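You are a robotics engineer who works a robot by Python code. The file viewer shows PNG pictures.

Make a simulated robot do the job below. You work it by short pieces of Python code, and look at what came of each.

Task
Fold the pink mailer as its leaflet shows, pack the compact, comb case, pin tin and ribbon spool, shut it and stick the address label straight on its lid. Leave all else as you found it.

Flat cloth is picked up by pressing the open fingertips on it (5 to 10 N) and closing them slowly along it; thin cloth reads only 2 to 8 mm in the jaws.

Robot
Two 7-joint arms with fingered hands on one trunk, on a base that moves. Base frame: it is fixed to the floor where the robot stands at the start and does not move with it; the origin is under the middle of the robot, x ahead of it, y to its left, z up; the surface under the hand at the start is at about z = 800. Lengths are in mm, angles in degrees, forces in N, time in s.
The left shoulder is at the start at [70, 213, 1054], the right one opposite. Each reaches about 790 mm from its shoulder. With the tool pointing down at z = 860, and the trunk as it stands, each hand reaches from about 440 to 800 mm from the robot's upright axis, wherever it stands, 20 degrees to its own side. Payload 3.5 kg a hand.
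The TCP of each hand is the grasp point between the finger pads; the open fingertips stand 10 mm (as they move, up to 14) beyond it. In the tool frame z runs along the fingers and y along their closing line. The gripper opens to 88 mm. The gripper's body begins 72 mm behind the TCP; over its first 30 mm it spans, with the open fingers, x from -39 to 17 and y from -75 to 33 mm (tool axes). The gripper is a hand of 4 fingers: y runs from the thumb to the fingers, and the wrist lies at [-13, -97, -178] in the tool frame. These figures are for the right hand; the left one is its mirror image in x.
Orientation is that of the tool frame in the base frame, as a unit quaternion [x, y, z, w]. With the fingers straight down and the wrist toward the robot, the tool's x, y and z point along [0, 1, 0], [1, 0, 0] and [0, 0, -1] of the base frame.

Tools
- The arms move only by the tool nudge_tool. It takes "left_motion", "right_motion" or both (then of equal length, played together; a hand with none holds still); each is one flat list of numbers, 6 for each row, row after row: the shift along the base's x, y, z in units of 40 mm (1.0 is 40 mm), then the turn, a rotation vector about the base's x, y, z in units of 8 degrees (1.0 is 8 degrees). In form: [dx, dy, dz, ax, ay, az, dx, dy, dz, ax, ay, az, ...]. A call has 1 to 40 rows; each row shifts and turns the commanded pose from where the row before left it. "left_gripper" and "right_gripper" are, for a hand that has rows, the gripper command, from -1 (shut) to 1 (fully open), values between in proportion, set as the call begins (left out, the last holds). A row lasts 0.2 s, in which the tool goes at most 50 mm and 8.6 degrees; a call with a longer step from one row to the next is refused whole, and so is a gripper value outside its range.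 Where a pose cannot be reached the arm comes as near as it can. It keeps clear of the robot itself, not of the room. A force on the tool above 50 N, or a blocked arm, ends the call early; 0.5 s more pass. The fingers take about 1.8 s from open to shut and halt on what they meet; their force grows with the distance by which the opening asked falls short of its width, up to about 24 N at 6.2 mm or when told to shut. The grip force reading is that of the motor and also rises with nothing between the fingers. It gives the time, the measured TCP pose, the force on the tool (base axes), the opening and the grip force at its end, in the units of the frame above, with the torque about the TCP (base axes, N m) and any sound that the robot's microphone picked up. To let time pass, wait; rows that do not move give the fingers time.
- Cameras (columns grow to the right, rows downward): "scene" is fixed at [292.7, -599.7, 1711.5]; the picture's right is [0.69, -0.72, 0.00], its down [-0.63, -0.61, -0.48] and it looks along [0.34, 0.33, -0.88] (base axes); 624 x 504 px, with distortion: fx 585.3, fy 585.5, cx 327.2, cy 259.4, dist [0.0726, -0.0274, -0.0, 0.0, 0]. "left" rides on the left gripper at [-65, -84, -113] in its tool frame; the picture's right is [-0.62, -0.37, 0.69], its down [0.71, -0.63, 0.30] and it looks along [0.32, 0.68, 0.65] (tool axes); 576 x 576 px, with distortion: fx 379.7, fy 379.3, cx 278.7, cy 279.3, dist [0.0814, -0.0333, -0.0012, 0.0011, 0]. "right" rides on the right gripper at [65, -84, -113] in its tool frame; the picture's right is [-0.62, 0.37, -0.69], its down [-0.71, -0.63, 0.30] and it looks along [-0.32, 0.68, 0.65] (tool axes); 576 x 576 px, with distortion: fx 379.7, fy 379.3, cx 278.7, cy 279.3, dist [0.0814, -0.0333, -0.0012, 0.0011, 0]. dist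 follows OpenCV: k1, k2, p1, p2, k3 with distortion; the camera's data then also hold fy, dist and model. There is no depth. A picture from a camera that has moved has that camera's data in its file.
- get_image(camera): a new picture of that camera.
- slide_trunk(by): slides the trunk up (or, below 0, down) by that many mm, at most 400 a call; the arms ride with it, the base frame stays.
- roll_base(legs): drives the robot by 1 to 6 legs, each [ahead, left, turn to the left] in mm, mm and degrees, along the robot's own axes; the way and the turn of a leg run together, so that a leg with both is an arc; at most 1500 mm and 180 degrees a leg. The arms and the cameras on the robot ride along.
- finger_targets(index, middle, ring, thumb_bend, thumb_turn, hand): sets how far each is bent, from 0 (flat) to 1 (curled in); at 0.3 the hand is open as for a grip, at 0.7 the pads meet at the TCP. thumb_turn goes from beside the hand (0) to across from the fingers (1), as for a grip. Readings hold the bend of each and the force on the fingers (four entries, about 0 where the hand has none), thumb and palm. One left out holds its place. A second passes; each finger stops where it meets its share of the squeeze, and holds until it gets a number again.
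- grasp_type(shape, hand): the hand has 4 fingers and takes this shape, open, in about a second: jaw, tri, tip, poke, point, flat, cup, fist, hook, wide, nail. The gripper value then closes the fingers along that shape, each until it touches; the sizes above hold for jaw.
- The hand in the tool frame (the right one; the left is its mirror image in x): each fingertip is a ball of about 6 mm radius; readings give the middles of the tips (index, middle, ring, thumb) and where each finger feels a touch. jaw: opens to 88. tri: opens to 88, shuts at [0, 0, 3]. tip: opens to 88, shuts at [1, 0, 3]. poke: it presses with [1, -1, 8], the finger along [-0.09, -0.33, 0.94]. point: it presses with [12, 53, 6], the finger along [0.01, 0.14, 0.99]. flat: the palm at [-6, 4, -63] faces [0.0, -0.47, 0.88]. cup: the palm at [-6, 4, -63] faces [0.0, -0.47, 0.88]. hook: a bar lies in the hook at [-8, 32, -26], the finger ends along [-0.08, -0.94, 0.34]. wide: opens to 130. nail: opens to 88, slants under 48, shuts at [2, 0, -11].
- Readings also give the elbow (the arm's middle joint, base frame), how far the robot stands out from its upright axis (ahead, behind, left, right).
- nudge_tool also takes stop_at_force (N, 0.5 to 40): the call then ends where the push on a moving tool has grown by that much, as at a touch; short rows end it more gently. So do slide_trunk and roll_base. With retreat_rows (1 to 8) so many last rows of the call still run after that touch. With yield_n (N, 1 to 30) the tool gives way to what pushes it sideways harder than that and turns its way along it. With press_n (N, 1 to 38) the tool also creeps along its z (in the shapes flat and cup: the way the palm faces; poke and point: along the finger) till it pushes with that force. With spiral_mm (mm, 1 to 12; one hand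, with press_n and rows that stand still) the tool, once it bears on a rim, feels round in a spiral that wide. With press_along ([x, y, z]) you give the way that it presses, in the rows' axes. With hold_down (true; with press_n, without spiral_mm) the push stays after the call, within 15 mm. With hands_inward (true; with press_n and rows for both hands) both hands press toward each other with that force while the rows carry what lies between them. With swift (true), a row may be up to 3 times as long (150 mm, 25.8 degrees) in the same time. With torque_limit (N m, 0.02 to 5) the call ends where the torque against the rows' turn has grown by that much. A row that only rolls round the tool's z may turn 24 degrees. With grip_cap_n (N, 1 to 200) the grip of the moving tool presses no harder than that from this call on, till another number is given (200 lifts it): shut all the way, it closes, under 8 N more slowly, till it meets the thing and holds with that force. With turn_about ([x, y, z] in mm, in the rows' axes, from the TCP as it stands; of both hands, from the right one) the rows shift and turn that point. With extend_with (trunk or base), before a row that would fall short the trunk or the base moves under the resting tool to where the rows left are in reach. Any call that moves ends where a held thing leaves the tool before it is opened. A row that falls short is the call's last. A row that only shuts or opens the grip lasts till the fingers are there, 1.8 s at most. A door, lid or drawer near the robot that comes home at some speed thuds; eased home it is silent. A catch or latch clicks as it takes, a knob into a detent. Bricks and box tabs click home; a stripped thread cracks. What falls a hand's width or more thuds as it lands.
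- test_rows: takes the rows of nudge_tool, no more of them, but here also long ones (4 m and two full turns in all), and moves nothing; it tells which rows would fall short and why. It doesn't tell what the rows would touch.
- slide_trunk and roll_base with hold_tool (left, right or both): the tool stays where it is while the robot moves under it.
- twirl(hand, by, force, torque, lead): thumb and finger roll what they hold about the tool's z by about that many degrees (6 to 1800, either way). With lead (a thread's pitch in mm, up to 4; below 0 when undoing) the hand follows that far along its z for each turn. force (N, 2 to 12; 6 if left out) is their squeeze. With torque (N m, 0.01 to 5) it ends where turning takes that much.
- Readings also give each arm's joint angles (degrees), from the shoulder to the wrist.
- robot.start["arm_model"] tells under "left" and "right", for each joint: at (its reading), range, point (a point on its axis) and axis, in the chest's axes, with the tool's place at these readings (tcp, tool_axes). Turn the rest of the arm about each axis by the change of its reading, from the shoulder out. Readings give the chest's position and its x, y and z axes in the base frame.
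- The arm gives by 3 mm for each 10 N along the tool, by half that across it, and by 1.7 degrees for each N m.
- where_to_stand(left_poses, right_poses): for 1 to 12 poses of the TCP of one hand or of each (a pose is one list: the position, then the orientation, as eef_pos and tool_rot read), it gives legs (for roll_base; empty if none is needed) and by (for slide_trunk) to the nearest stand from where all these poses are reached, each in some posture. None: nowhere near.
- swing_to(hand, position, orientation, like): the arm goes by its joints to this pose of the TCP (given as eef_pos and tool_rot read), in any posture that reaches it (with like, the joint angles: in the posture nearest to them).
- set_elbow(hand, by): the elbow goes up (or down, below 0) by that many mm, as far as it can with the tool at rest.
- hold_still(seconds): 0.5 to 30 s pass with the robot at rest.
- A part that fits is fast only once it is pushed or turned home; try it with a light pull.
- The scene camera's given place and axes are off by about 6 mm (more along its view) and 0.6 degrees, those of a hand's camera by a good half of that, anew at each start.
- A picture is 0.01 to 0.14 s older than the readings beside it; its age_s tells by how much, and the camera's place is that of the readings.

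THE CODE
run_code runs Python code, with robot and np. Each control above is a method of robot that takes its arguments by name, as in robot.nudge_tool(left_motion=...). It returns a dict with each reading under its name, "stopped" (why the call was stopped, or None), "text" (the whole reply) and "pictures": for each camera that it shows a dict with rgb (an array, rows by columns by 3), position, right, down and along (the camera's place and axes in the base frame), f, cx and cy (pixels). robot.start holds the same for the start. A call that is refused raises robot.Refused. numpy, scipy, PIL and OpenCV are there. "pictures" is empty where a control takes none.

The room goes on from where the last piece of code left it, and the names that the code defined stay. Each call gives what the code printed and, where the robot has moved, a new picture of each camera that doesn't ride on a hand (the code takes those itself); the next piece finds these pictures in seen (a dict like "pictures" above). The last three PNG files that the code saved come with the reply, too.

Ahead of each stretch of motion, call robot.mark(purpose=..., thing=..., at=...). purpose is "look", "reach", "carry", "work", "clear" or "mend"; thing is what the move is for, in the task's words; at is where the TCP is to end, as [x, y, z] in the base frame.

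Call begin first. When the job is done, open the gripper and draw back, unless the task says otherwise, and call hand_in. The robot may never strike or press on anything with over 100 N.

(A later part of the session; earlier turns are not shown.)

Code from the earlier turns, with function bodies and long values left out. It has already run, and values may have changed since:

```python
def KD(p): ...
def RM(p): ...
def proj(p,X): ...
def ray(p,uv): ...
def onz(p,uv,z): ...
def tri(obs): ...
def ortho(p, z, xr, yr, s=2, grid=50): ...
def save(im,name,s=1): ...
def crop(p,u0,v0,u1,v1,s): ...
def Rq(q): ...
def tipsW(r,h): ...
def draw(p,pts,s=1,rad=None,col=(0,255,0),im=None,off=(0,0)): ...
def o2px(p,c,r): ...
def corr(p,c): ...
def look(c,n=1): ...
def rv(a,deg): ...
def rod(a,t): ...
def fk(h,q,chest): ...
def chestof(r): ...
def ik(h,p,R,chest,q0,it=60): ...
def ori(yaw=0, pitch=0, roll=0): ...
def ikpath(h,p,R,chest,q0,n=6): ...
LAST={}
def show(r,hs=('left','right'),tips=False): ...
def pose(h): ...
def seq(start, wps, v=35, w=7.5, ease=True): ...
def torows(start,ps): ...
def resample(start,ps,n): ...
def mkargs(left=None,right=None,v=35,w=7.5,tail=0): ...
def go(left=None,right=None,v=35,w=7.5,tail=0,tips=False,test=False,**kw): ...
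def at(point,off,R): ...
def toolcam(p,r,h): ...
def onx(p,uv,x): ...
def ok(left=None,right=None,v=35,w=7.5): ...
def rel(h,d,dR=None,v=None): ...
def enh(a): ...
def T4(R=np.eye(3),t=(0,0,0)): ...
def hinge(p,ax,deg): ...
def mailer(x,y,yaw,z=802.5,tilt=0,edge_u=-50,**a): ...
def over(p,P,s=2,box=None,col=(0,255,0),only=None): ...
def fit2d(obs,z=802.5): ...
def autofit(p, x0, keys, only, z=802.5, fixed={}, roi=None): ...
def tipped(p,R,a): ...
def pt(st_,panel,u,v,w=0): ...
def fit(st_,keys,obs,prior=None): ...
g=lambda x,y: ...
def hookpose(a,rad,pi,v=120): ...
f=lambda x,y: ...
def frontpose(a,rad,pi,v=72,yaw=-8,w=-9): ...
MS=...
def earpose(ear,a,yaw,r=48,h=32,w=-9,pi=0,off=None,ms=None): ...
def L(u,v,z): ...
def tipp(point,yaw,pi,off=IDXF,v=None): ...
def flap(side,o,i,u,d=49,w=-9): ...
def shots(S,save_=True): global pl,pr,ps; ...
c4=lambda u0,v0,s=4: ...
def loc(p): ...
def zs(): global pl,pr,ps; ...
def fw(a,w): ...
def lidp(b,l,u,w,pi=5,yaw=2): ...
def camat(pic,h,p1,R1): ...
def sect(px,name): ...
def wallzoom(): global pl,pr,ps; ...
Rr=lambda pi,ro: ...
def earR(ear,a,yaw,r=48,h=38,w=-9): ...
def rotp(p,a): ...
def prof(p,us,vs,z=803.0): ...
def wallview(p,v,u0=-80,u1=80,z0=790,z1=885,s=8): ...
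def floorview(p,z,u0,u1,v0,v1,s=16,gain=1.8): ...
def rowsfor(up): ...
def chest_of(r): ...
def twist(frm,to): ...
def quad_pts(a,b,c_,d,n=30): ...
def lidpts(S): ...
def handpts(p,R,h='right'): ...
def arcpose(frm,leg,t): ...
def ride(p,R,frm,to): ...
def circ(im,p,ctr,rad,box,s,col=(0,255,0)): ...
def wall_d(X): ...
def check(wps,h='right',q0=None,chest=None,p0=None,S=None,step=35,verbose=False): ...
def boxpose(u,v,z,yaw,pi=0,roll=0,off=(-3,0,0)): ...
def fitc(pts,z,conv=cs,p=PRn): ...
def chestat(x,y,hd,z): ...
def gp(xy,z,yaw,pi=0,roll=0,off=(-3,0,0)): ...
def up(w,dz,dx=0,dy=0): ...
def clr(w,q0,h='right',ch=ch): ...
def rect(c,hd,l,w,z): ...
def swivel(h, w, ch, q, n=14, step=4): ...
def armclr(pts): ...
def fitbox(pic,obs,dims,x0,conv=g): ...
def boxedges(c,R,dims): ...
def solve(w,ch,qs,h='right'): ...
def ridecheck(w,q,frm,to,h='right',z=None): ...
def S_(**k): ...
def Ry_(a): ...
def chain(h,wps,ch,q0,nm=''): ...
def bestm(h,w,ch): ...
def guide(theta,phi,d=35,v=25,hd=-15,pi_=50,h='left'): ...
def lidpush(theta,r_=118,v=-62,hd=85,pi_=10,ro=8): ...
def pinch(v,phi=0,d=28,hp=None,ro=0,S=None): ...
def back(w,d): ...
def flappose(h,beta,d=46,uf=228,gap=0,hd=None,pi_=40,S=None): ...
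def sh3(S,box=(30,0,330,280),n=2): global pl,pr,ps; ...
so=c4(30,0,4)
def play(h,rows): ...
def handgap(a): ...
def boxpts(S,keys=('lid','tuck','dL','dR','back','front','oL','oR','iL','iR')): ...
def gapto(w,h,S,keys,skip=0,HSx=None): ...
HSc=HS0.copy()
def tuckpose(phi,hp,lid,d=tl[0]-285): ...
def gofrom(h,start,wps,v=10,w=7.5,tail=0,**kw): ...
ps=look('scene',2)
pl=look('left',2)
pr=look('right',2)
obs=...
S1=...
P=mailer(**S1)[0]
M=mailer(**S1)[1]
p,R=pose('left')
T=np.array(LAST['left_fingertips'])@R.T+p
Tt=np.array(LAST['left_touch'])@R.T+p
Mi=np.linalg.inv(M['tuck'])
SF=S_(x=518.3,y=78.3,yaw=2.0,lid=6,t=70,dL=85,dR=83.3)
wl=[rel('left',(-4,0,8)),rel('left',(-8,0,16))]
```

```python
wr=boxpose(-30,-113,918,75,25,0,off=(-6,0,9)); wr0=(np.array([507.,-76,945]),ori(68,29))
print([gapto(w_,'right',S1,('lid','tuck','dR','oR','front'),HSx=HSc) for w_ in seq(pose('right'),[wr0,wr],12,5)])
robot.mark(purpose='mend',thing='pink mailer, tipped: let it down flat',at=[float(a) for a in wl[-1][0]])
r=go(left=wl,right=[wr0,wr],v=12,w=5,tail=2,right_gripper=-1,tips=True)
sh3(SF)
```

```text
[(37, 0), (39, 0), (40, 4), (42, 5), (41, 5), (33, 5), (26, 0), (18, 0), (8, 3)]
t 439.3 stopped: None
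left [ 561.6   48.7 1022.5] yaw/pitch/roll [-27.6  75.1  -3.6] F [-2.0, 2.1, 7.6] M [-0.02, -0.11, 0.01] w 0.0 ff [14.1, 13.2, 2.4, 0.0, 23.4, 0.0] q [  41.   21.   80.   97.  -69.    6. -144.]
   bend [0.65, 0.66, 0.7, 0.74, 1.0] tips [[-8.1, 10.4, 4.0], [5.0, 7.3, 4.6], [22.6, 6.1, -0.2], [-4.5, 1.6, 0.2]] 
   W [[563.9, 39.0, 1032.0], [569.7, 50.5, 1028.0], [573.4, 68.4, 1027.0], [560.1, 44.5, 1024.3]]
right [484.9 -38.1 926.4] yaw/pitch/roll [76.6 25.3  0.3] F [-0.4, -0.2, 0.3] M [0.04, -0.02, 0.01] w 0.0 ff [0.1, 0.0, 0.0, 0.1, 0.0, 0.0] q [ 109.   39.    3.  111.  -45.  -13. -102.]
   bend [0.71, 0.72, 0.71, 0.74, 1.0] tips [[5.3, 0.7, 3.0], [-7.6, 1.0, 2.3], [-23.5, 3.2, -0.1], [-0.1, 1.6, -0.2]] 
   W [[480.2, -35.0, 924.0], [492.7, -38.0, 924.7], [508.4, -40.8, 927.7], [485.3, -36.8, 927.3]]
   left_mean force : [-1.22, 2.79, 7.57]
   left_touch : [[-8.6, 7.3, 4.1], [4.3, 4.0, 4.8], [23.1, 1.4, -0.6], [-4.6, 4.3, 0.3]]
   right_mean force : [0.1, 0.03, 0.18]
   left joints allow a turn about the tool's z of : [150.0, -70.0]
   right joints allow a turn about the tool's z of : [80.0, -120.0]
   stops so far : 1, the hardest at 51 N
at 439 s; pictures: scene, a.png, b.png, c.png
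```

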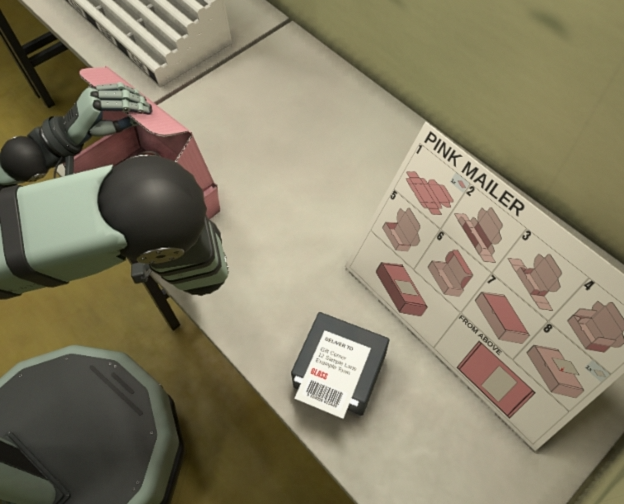

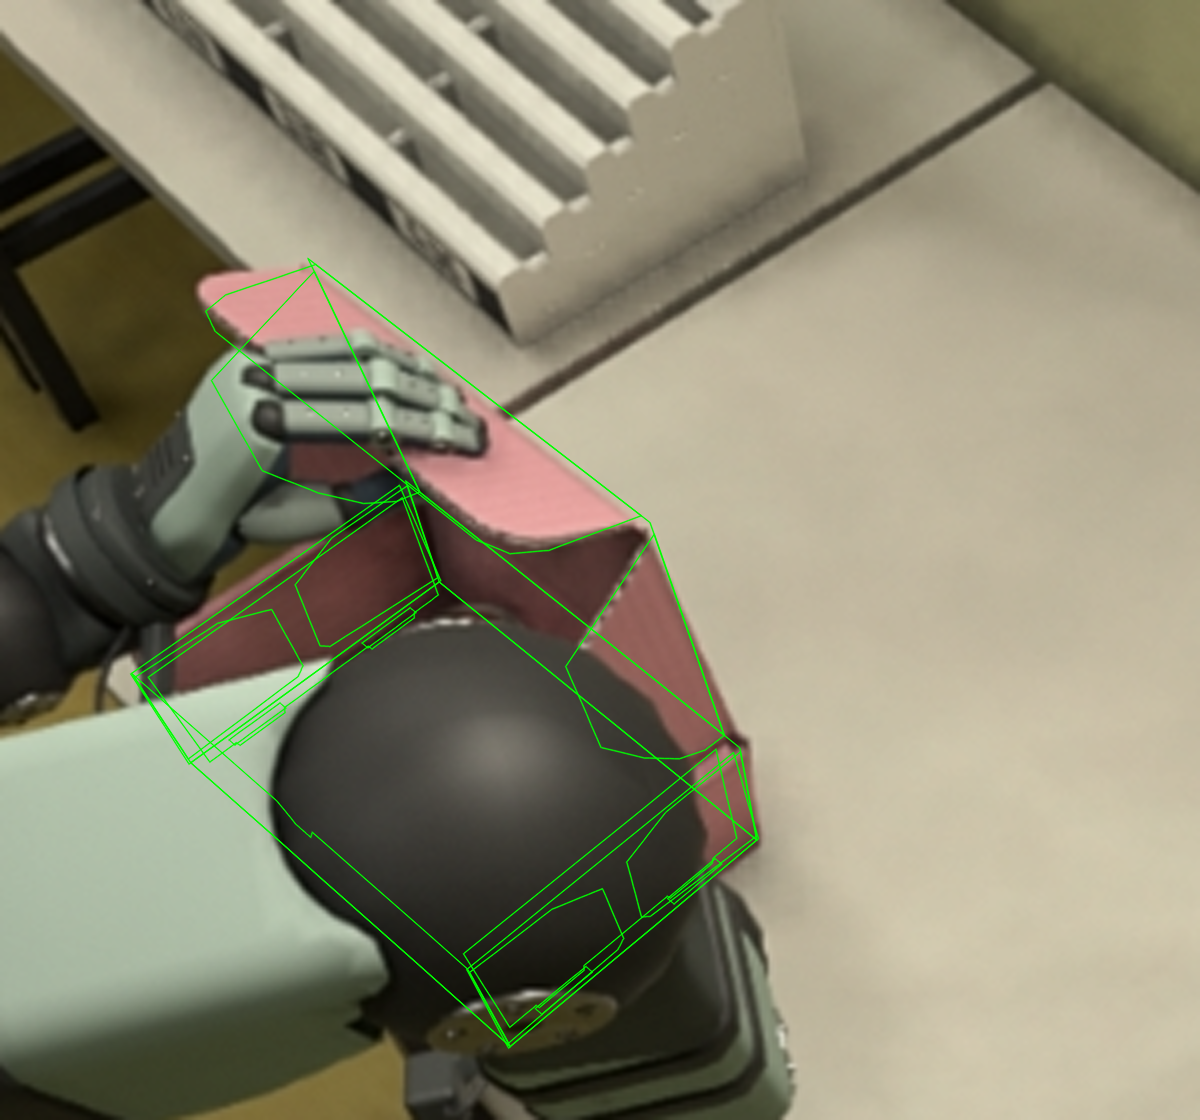

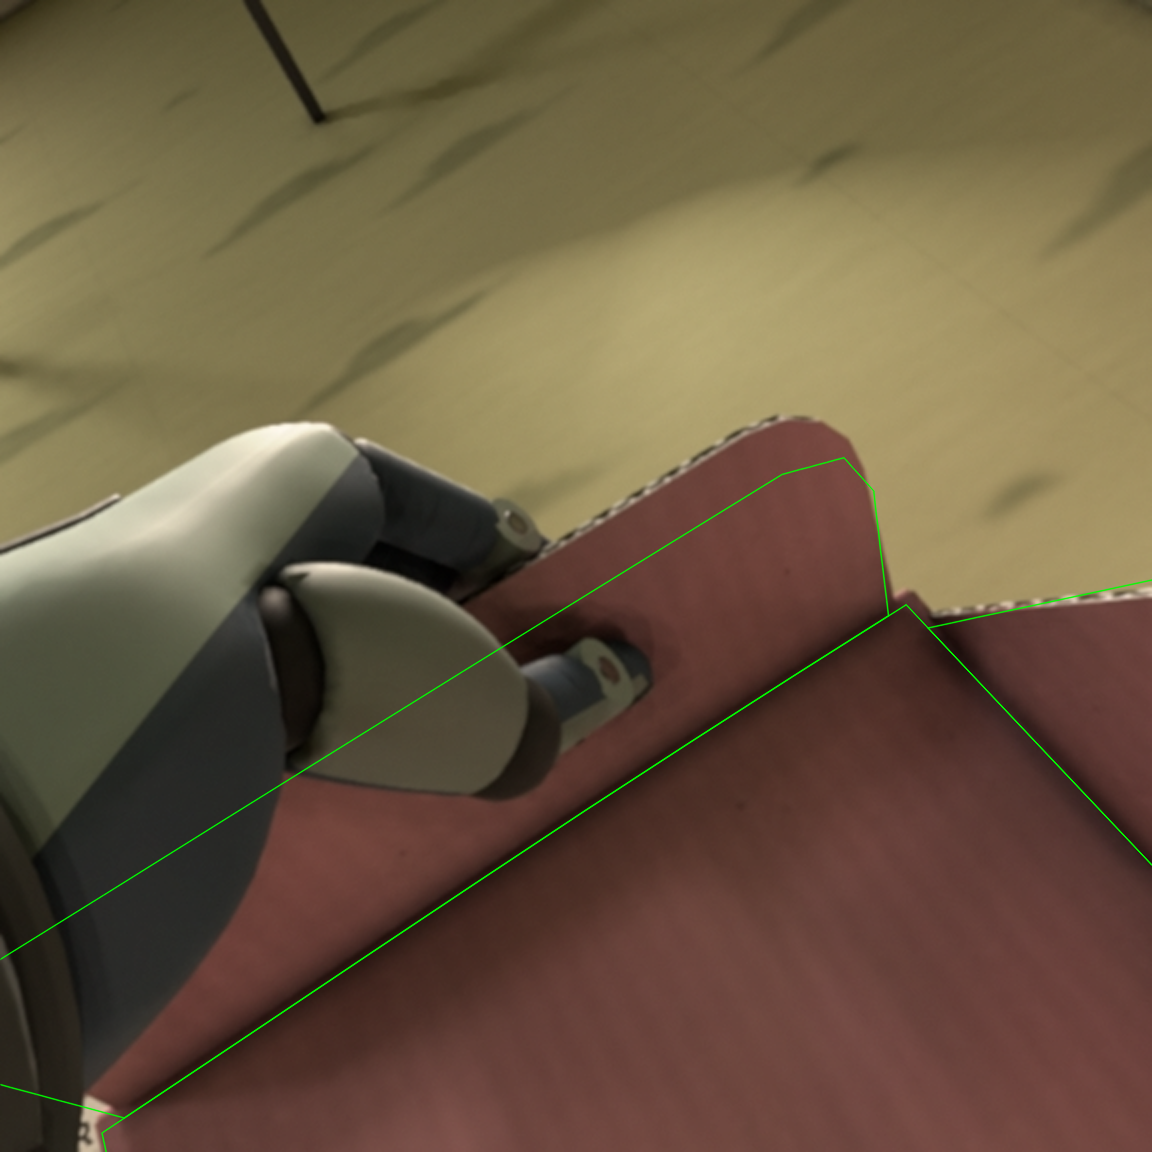

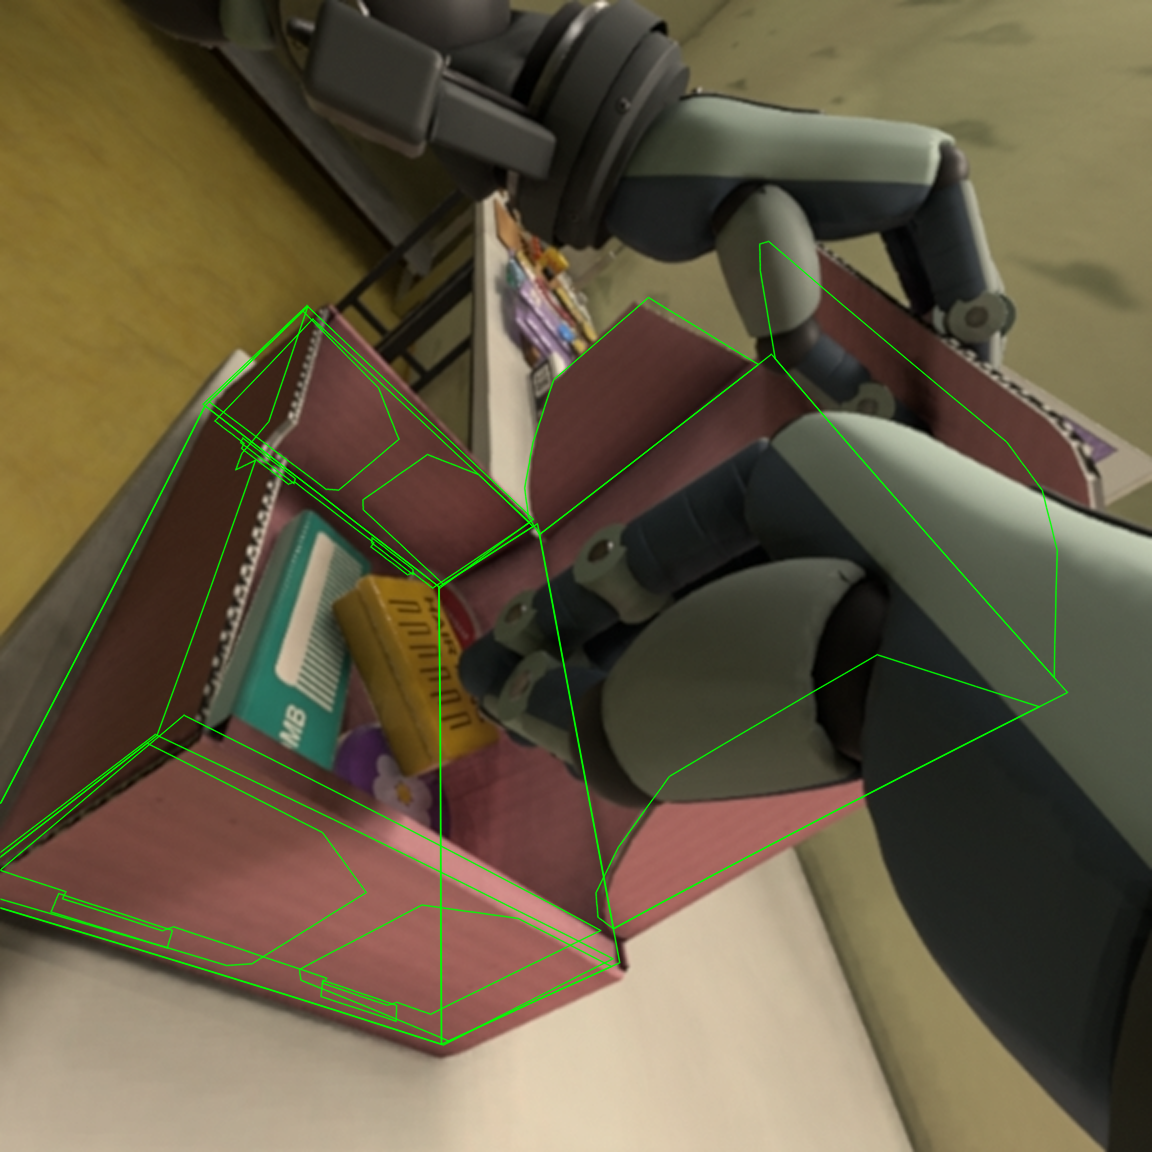

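```python
obs=[('floor',(76,-118,-3),pr,g(442,1056)),('floor',(76,-118,67),pr,g(624,976)),('lid',(142,104),pr,g(537,533)),
('dL',(258,163),pr,g(640,302)),('dL',(203,163),pr,g(556,378)),('front',(-142,114),pr,g(326,310)),('front',(-142,-114),pr,g(205,728)),
('lid',(285,-104),pl,g(908,594)),('tuck',(285,99),pl,g(85,1095)),('tuck',(346,-78),pl,g(785,419)),
('lid',(285,-104),ps,so(645,528)),('lid',(285,104),ps,so(305,264)),('dR',(258,-163),ps,so(582,648))]
S2=fit(S_(edge_u=76,tilt=-4,lid=12,t=65),['x','y','yaw','tilt','b','lid','t','dL','dR'],obs)
P=mailer(**S2)[0]
save(over(ps,P,4,(30,0,330,280)),'a.png',1); save(over(pr,P,2),'b.png',1); save(crop(pr,90,220,290,440,5),'c.png',1)
```

```text
{'x': 519.4, 'y': 77.1, 'yaw': 2.8, 'tilt': -2.7, 'b': 90.1, 'lid': 5.2, 'f': 89.5, 'feL': 90, 'beL': 90, 'oL': 90, 'iL': 180, 'beR': 90, 'feR': 90, 'oR': 90, 'iR': 180, 'dL': 89.3, 'dR': 81.6, 't': 63.3, 'edge_u': 76} res [2.7 1.4 0.5 3.2 3.  3.  2.3 1.9 7.7 6.9 2.5 1.7 9.8]
at 439 s; pictures: a.png, b.png, c.png
```

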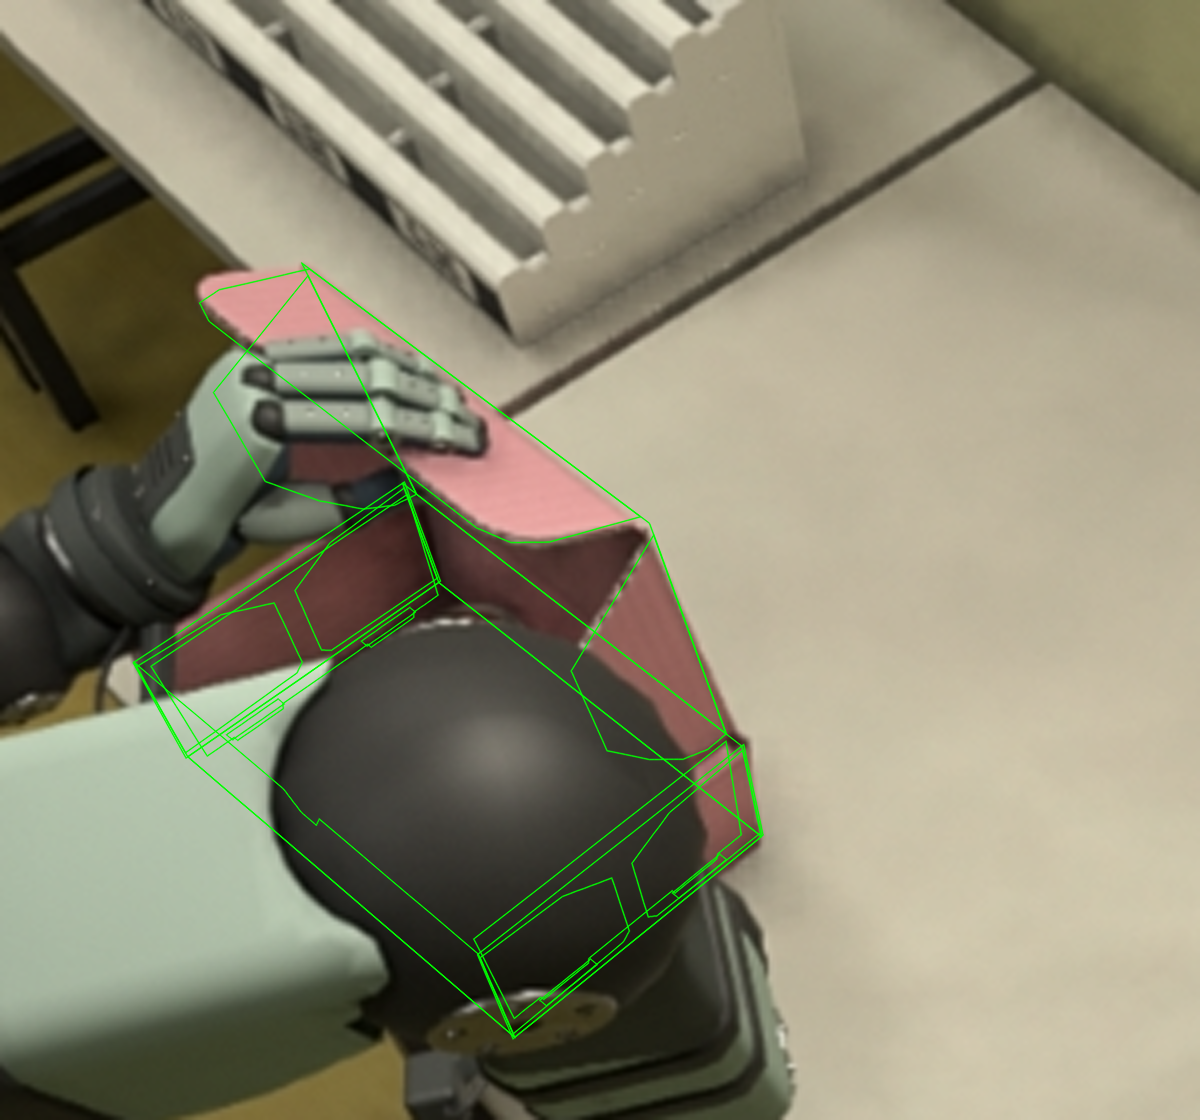

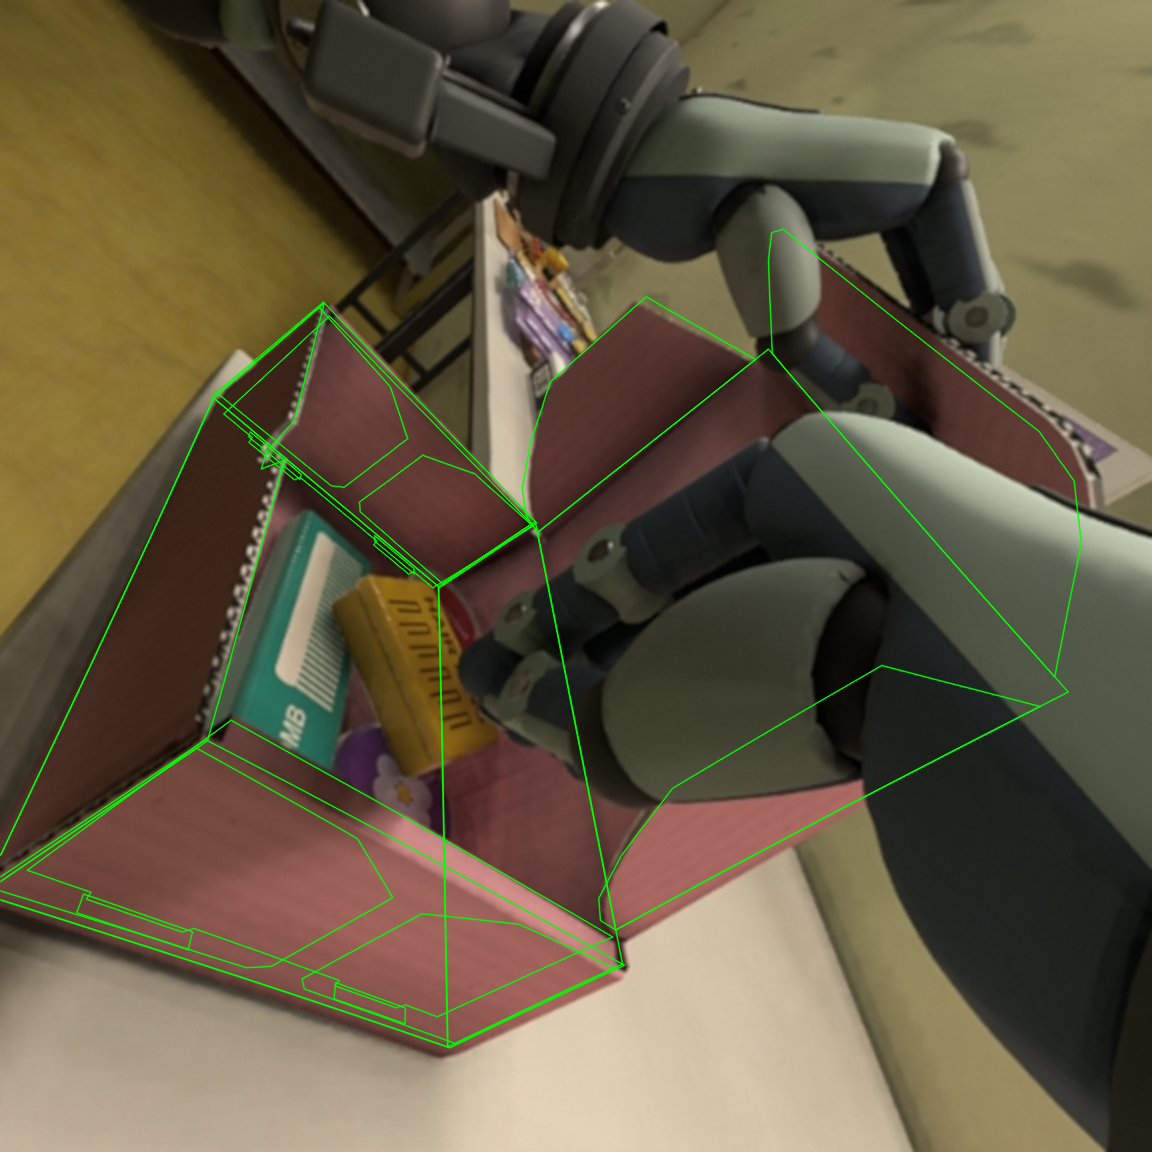

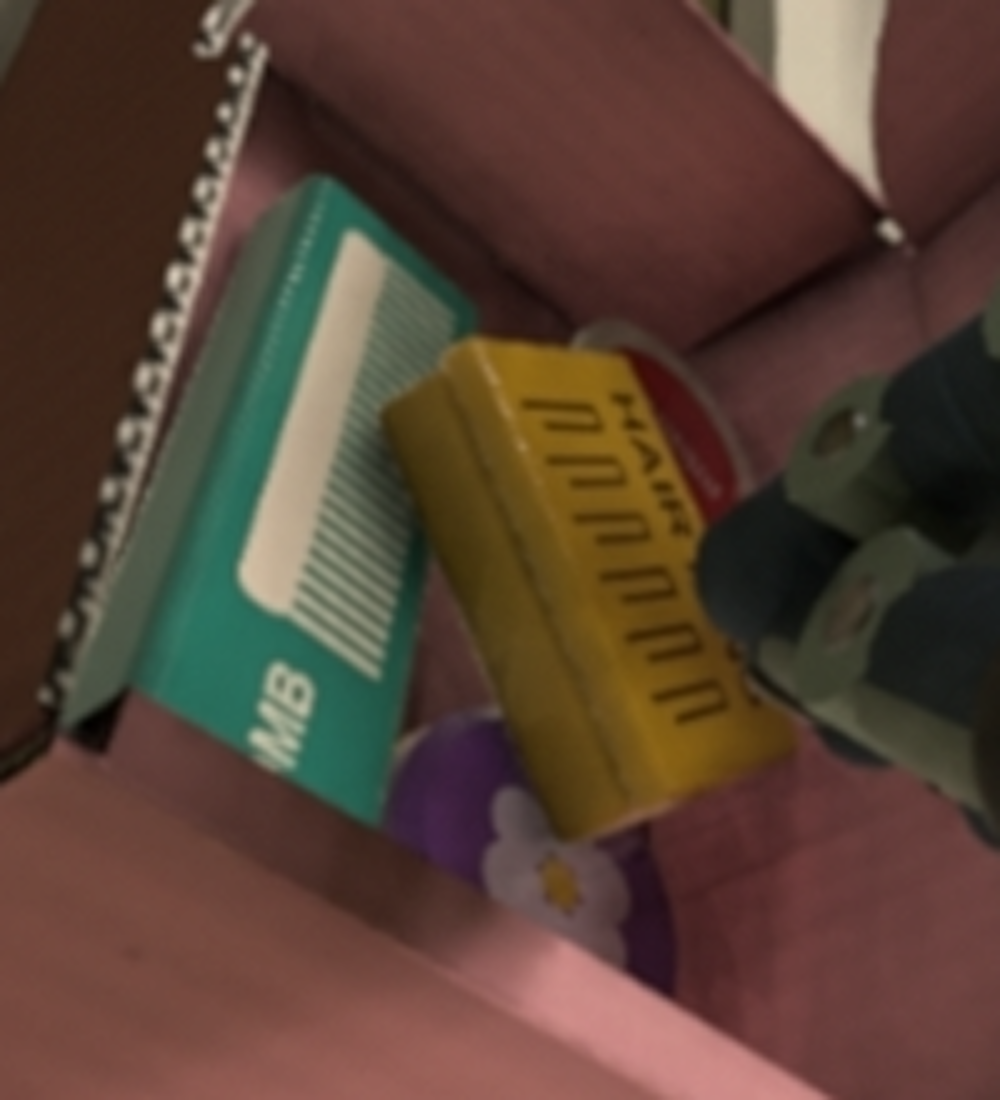

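```python
MS.update(x=519.4,y=77.1,yaw=2.8)
p,R=pose('left'); Mi=np.linalg.inv(mailer(**S2)[1]['tuck']); pinW=p+R@np.array([-4.5,5,2]); pin=(Mi@np.r_[pinW,1])[:3]; print(pin)
RL0=R.copy(); pL0=p.copy()
def tp2(lean,t,dh,b=87):
    s=S_(b=b,lid=lean+90-b,t=t,dL=85,dR=82); R=Ry_(dh)@RL0; return (at(pt(s,'tuck',*pin),(-4.5,5,2),R),R),s
path=[(-3,69,0.5,89),(-10,77,1,88),(-17,85,1.5,87),(-24,93,2,86),(-31,101,2.5,86),(-39,110,3,86)]
wT2=[tp2(*a)[0] for a in path]; sT2=[tp2(*a)[1] for a in path]
wrp=up(pose('right'),-48)
for w_,s in zip(wT2,sT2):
    X,rx=handpts(*w_,'left'); Y,ry=handpts(*wrp,'right')
    print(w_[0].round(1),gapto(w_,'left',s,('lid','dL','dR','front','oL','oR','iL'),HSx=HSc),int((np.linalg.norm(X[:,None]-Y[None],axis=2)-rx[:,None]-ry[None]).min()),(X[12]).round())
print(robot.test_rows(**mkargs(wT2,None,v=10,w=5))['text'][:200]); check(wT2,'left',S=sT2[-1])
print(L(-39,-113,870),L(-27,-113,870),L(-11,-113,870))
```

```text
[317.38 -35.7   -0.54]
[ 573.5   49.3 1022.4] (12, 2) 68 [404. 149. 972.]
[ 591.8   50.2 1019.8] (12, 2) 57 [423. 150. 968.]
[ 609.8   51.1 1015.2] (12, 2) 47 [441. 151. 962.]
[ 627.1   51.9 1008.5] (12, 2) 40 [459. 152. 954.]
[642.5  52.7 999.9] (12, 2) 33 [475. 153. 944.]
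[658.6  53.4 987.9] (12, 2) 26 [491. 154. 931.]
every row is in reach
left fingertips at the last pose, as now bent (base frame): [[662.0, 42.0, 993.0], [668.0, 53.0, 989.0], [672.0, 72.0, 988.0], [658.0, 48.0, 985.0]]
0 [ 574.   49. 1022.] stand hand/arm [381. 497.] lid hand/arm [ 65. 143.] wall 443.0 ikerr 0 q [  42.   20.   81.   94.  -68.    5. -141.] elbow [ 299.  379. 1031.]
1 [ 592.   50. 1020.] stand hand/arm [374. 487.] lid hand/arm [ 49. 124.] wall 425.0 ikerr 0 q [  43.   19.   82.   89.  -66.    4. -138.] elbow [ 304.  373. 1033.]
2 [ 610.   51. 1015.] stand hand/arm [367. 478.] lid hand/arm [ 37. 105.] wall 408.0 ikerr 0 q [  43.   18.   83.   83.  -65.    3. -134.] elbow [ 309.  366. 1034.]
3 [ 627.   52. 1008.] stand hand/arm [361. 469.] lid hand/arm [33. 87.] wall 391.0 ikerr 0 q [  44.   15.   84.   77.  -64.    1. -130.] elbow [ 312.  355. 1034.]
4 [ 642.   53. 1000.] stand hand/arm [356. 460.] lid hand/arm [18. 70.] wall 376.0 ikerr 0 q [  43.   13.   85.   70.  -63.   -2. -127.] elbow [ 314.  343. 1032.]
5 [659.  53. 988.] stand hand/arm [351. 451.] lid hand/arm [-2. 52.] wall 360.0 ikerr 0 q [  43.    9.   87.   61.  -62.   -6. -122.] elbow [ 315.  325. 1029.]
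[485.97 -37.67 870.  ] [497.95 -37.08 870.  ] [513.93 -36.3  870.  ]
at 439 s; pictures: scene
```

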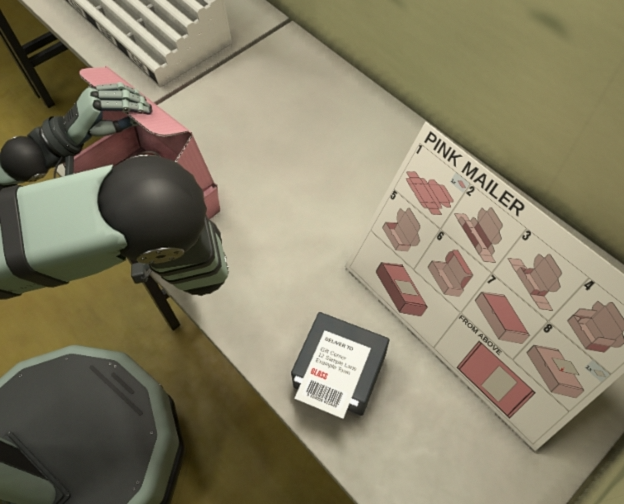

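```python
robot.mark(purpose='mend',thing='pink mailer: hold it flat by its right wall',at=[485.,-37.,879.])
r=go(right=[rel('right',(0.5,0.6,-26)),rel('right',(1,1,-40),v=7)],v=13)
r=robot.nudge_tool(right_motion=[0.0]*6*4,press_n=11,press_along=[0,0,-1],hold_down=True); show(r,tips=True)
sh3(S_(b=88,lid=5,t=64,dL=85,dR=82))
```

```text
t 440.8 stopped: None
left [ 561.9   48.5 1023.7] yaw/pitch/roll [-27.5  75.2  -3.6] F [-0.8, 1.1, 8.0] M [-0.03, -0.08, 0.02] w 0.0 ff [16.9, 9.2, 1.9, 0.0, 21.8, 0.0] q [  41.   21.   80.   97.  -69.    6. -144.]
right [487.  -36.7 885.7] yaw/pitch/roll [76.6 25.4  0.3] F [-0.3, -0.3, 0.1] M [0.02, 0.02, 0.02] w 0.0 ff [0.0, 0.0, 0.0, 0.0, 0.0, 0.0] q [ 100.   37.    7.  104.  -47.  -12. -103.]
   left_touch : [[-7.9, 7.1, 3.7], [7.6, 4.1, 5.5], [22.1, 1.3, 0.0], [-3.0, 4.7, 0.5]]
   right joints allow a turn about the tool's z of : [80.0, -120.0]
   stops so far : 1, the hardest at 51 N
t 441.8 stopped: None
left [ 561.7   49.2 1024.4] yaw/pitch/roll [-27.4  75.1  -3.6] F [-1.7, 1.3, 9.5] M [-0.03, -0.1, 0.03] w 0.0 ff [17.1, 9.2, 2.1, 0.1, 21.9, 0.0] q [  41.   21.   80.   97.  -69.    6. -144.]
   bend [0.64, 0.67, 0.7, 0.74, 1.0] tips [[-7.9, 10.2, 4.8], [8.5, 6.5, 4.9], [22.5, 6.6, 0.7], [-4.5, 1.6, 0.2]] 
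   W [[564.8, 39.3, 1033.5], [571.4, 54.1, 1028.9], [574.3, 68.4, 1029.2], [560.2, 45.0, 1026.2]]
right [486.8 -35.4 879.1] yaw/pitch/roll [76.9 25.7  0.2] F [-1.8, -0.6, 11.9] M [0.0, -0.03, 0.01] w 0.0 ff [0.1, 0.0, 0.0, 0.0, 0.0, 0.0] q [  98.   37.    8.  102.  -48.  -12. -103.]
   bend [0.71, 0.72, 0.71, 0.75, 1.0] tips [[5.3, 0.7, 3.0], [-8.1, 1.2, 2.4], [-23.5, 3.2, -0.1], [-0.1, 1.6, -0.2]] 
   W [[482.1, -32.3, 876.7], [495.2, -35.2, 877.4], [510.3, -38.0, 880.5], [487.2, -34.1, 880.0]]
   left_mean force : [-1.77, 1.69, 8.45]
   left_touch : [[-8.3, 7.9, 3.7], [7.9, 3.3, 4.1], [22.4, 2.0, 0.4], [-2.1, 3.7, -0.1]]
   right_mean force : [-0.83, -0.66, 5.25]
   right_still pressing with : 11
   right joints allow a turn about the tool's z of : [80.0, -120.0]
   stops so far : 1, the hardest at 51 N
at 442 s; pictures: scene, a.png, b.png, c.png
```

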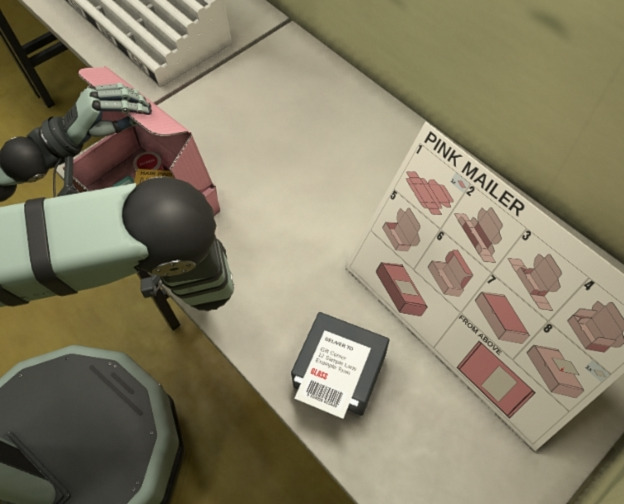

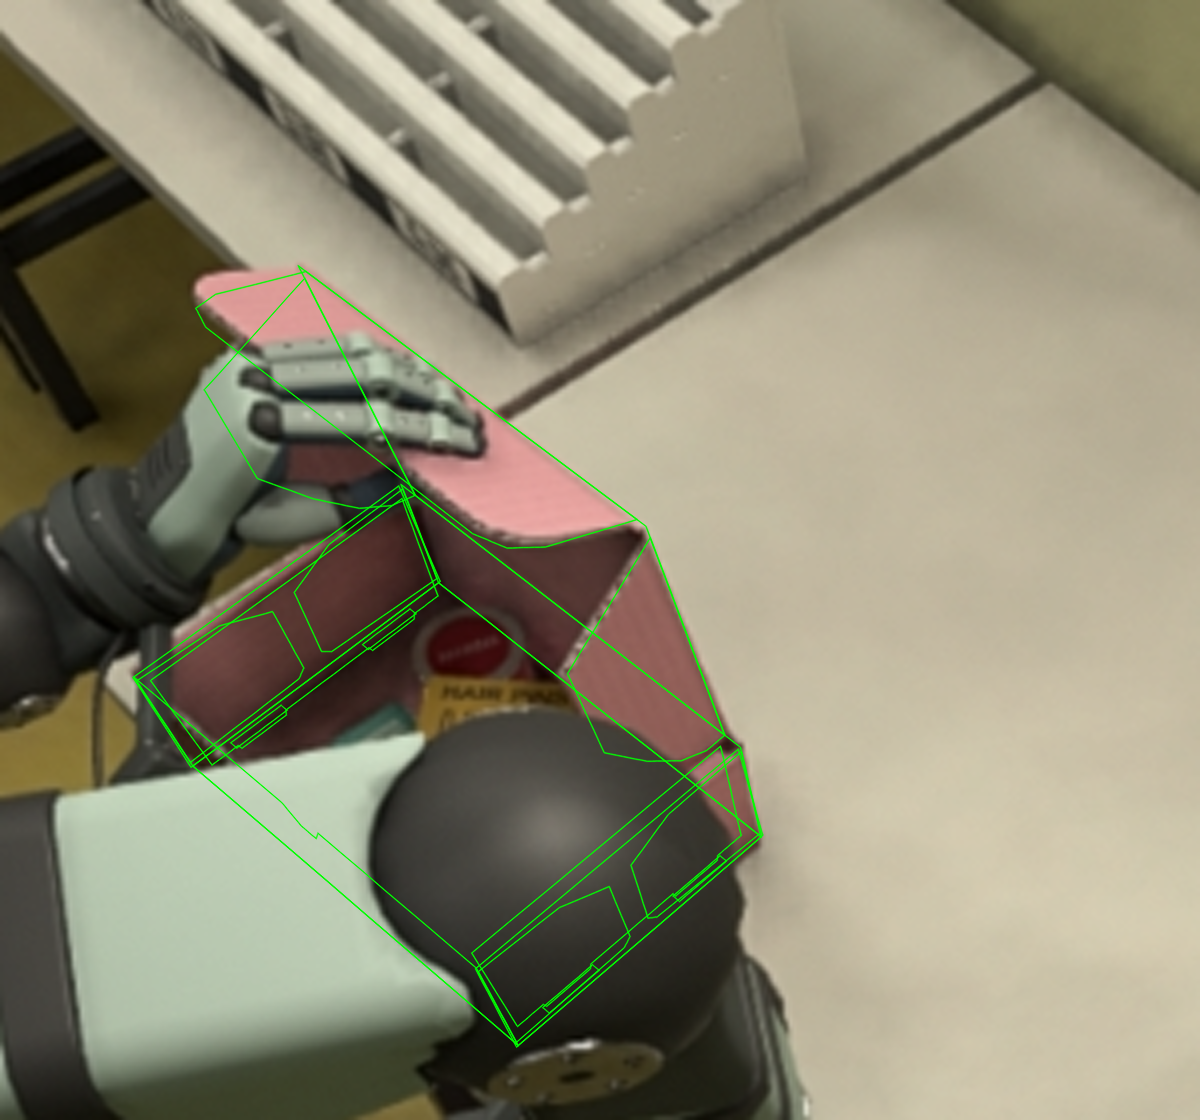

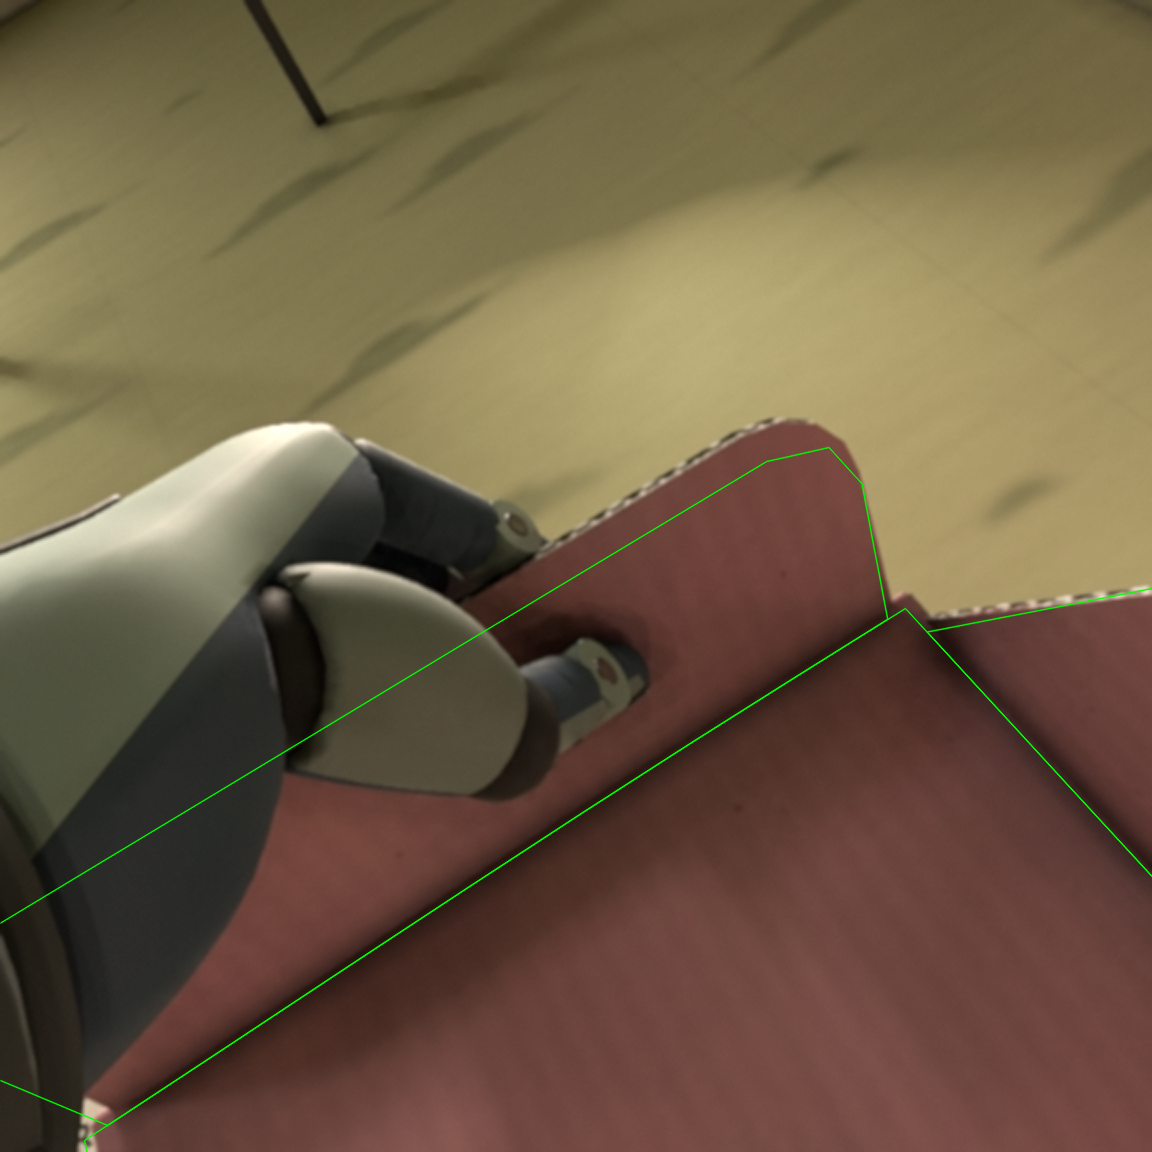

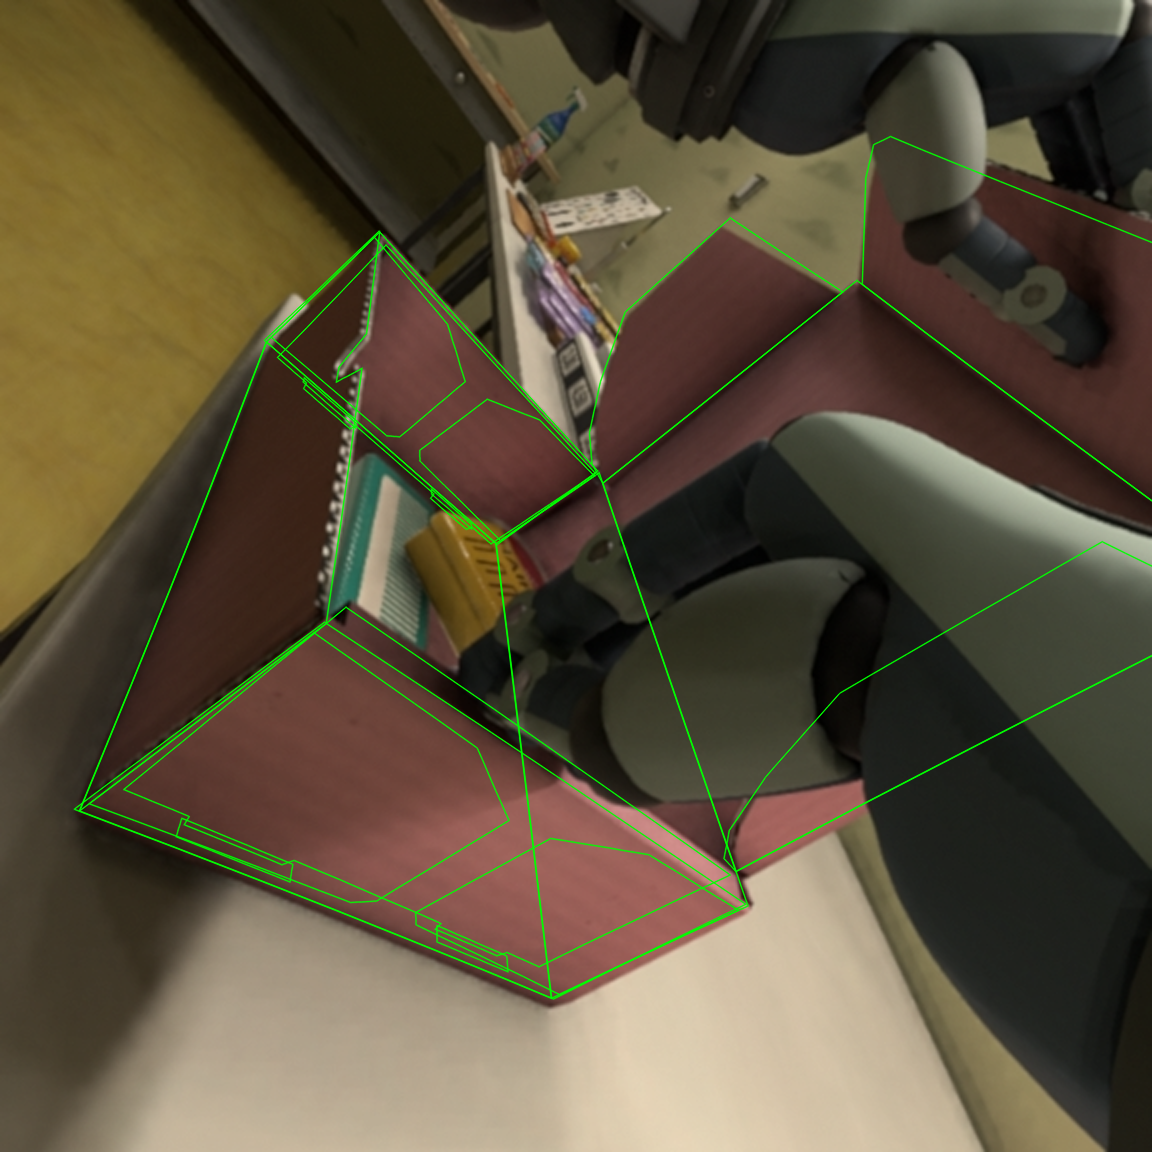

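```python
robot.mark(purpose='work',thing="mailer's tuck: fold it in",at=[float(a) for a in wT2[4][0]])
r=gofrom('left',(pL0,RL0),wT2[:5],v=10,w=5,tail=2)
sh3(sT2[4])
```

```text
t 444.3 stopped: None
left [ 643.6   52.1 1001. ] yaw/pitch/roll [-27.5  77.6  -2.4] F [1.5, -0.6, 11.1] M [-0.06, -0.14, -0.02] w 0.0 ff [17.6, 9.8, 3.0, 0.1, 19.3, 0.0] q [  44.   13.   86.   70.  -63.   -2. -127.]
   bend [0.63, 0.66, 0.69, 0.75, 1.0] tips [[-7.5, 11.0, 4.7], [8.2, 7.7, 5.9], [23.3, 6.8, 1.4], [-4.7, 2.5, 0.7]] 
   W [[646.5, 42.6, 1011.0], [654.1, 56.2, 1006.9], [657.0, 71.7, 1006.4], [642.6, 47.5, 1003.5]]
right [486.9 -35.5 879. ] yaw/pitch/roll [76.8 25.3  0.1] F [-2.9, -0.5, 9.6] M [0.03, -0.02, 0.0] w 0.0 ff [0.0, 0.0, 0.0, 0.1, 0.0, 0.0] q [  98.   37.    7.  102.  -48.  -12. -103.]
   bend [0.71, 0.72, 0.71, 0.75, 1.0] tips [[5.3, 0.7, 3.0], [-8.1, 1.2, 2.4], [-23.5, 3.2, -0.1], [-0.1, 1.6, -0.2]] 
   W [[482.2, -32.4, 876.6], [495.3, -35.3, 877.3], [510.4, -38.1, 880.4], [487.3, -34.2, 879.9]]
   left_mean force : [2.74, -0.68, 10.62]
   left_touch : [[-7.8, 8.3, 3.4], [7.4, 5.1, 5.2], [22.1, 2.5, -0.6], [-2.4, 5.0, -0.1]]
   right_mean force : [-2.37, -1.05, 10.08]
   right_still pressing with : 11
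   left joints allow a turn about the tool's z of : [150.0, -80.0]
   stops so far : 1, the hardest at 51 N
at 444 s; pictures: scene, a.png, b.png, c.png
```

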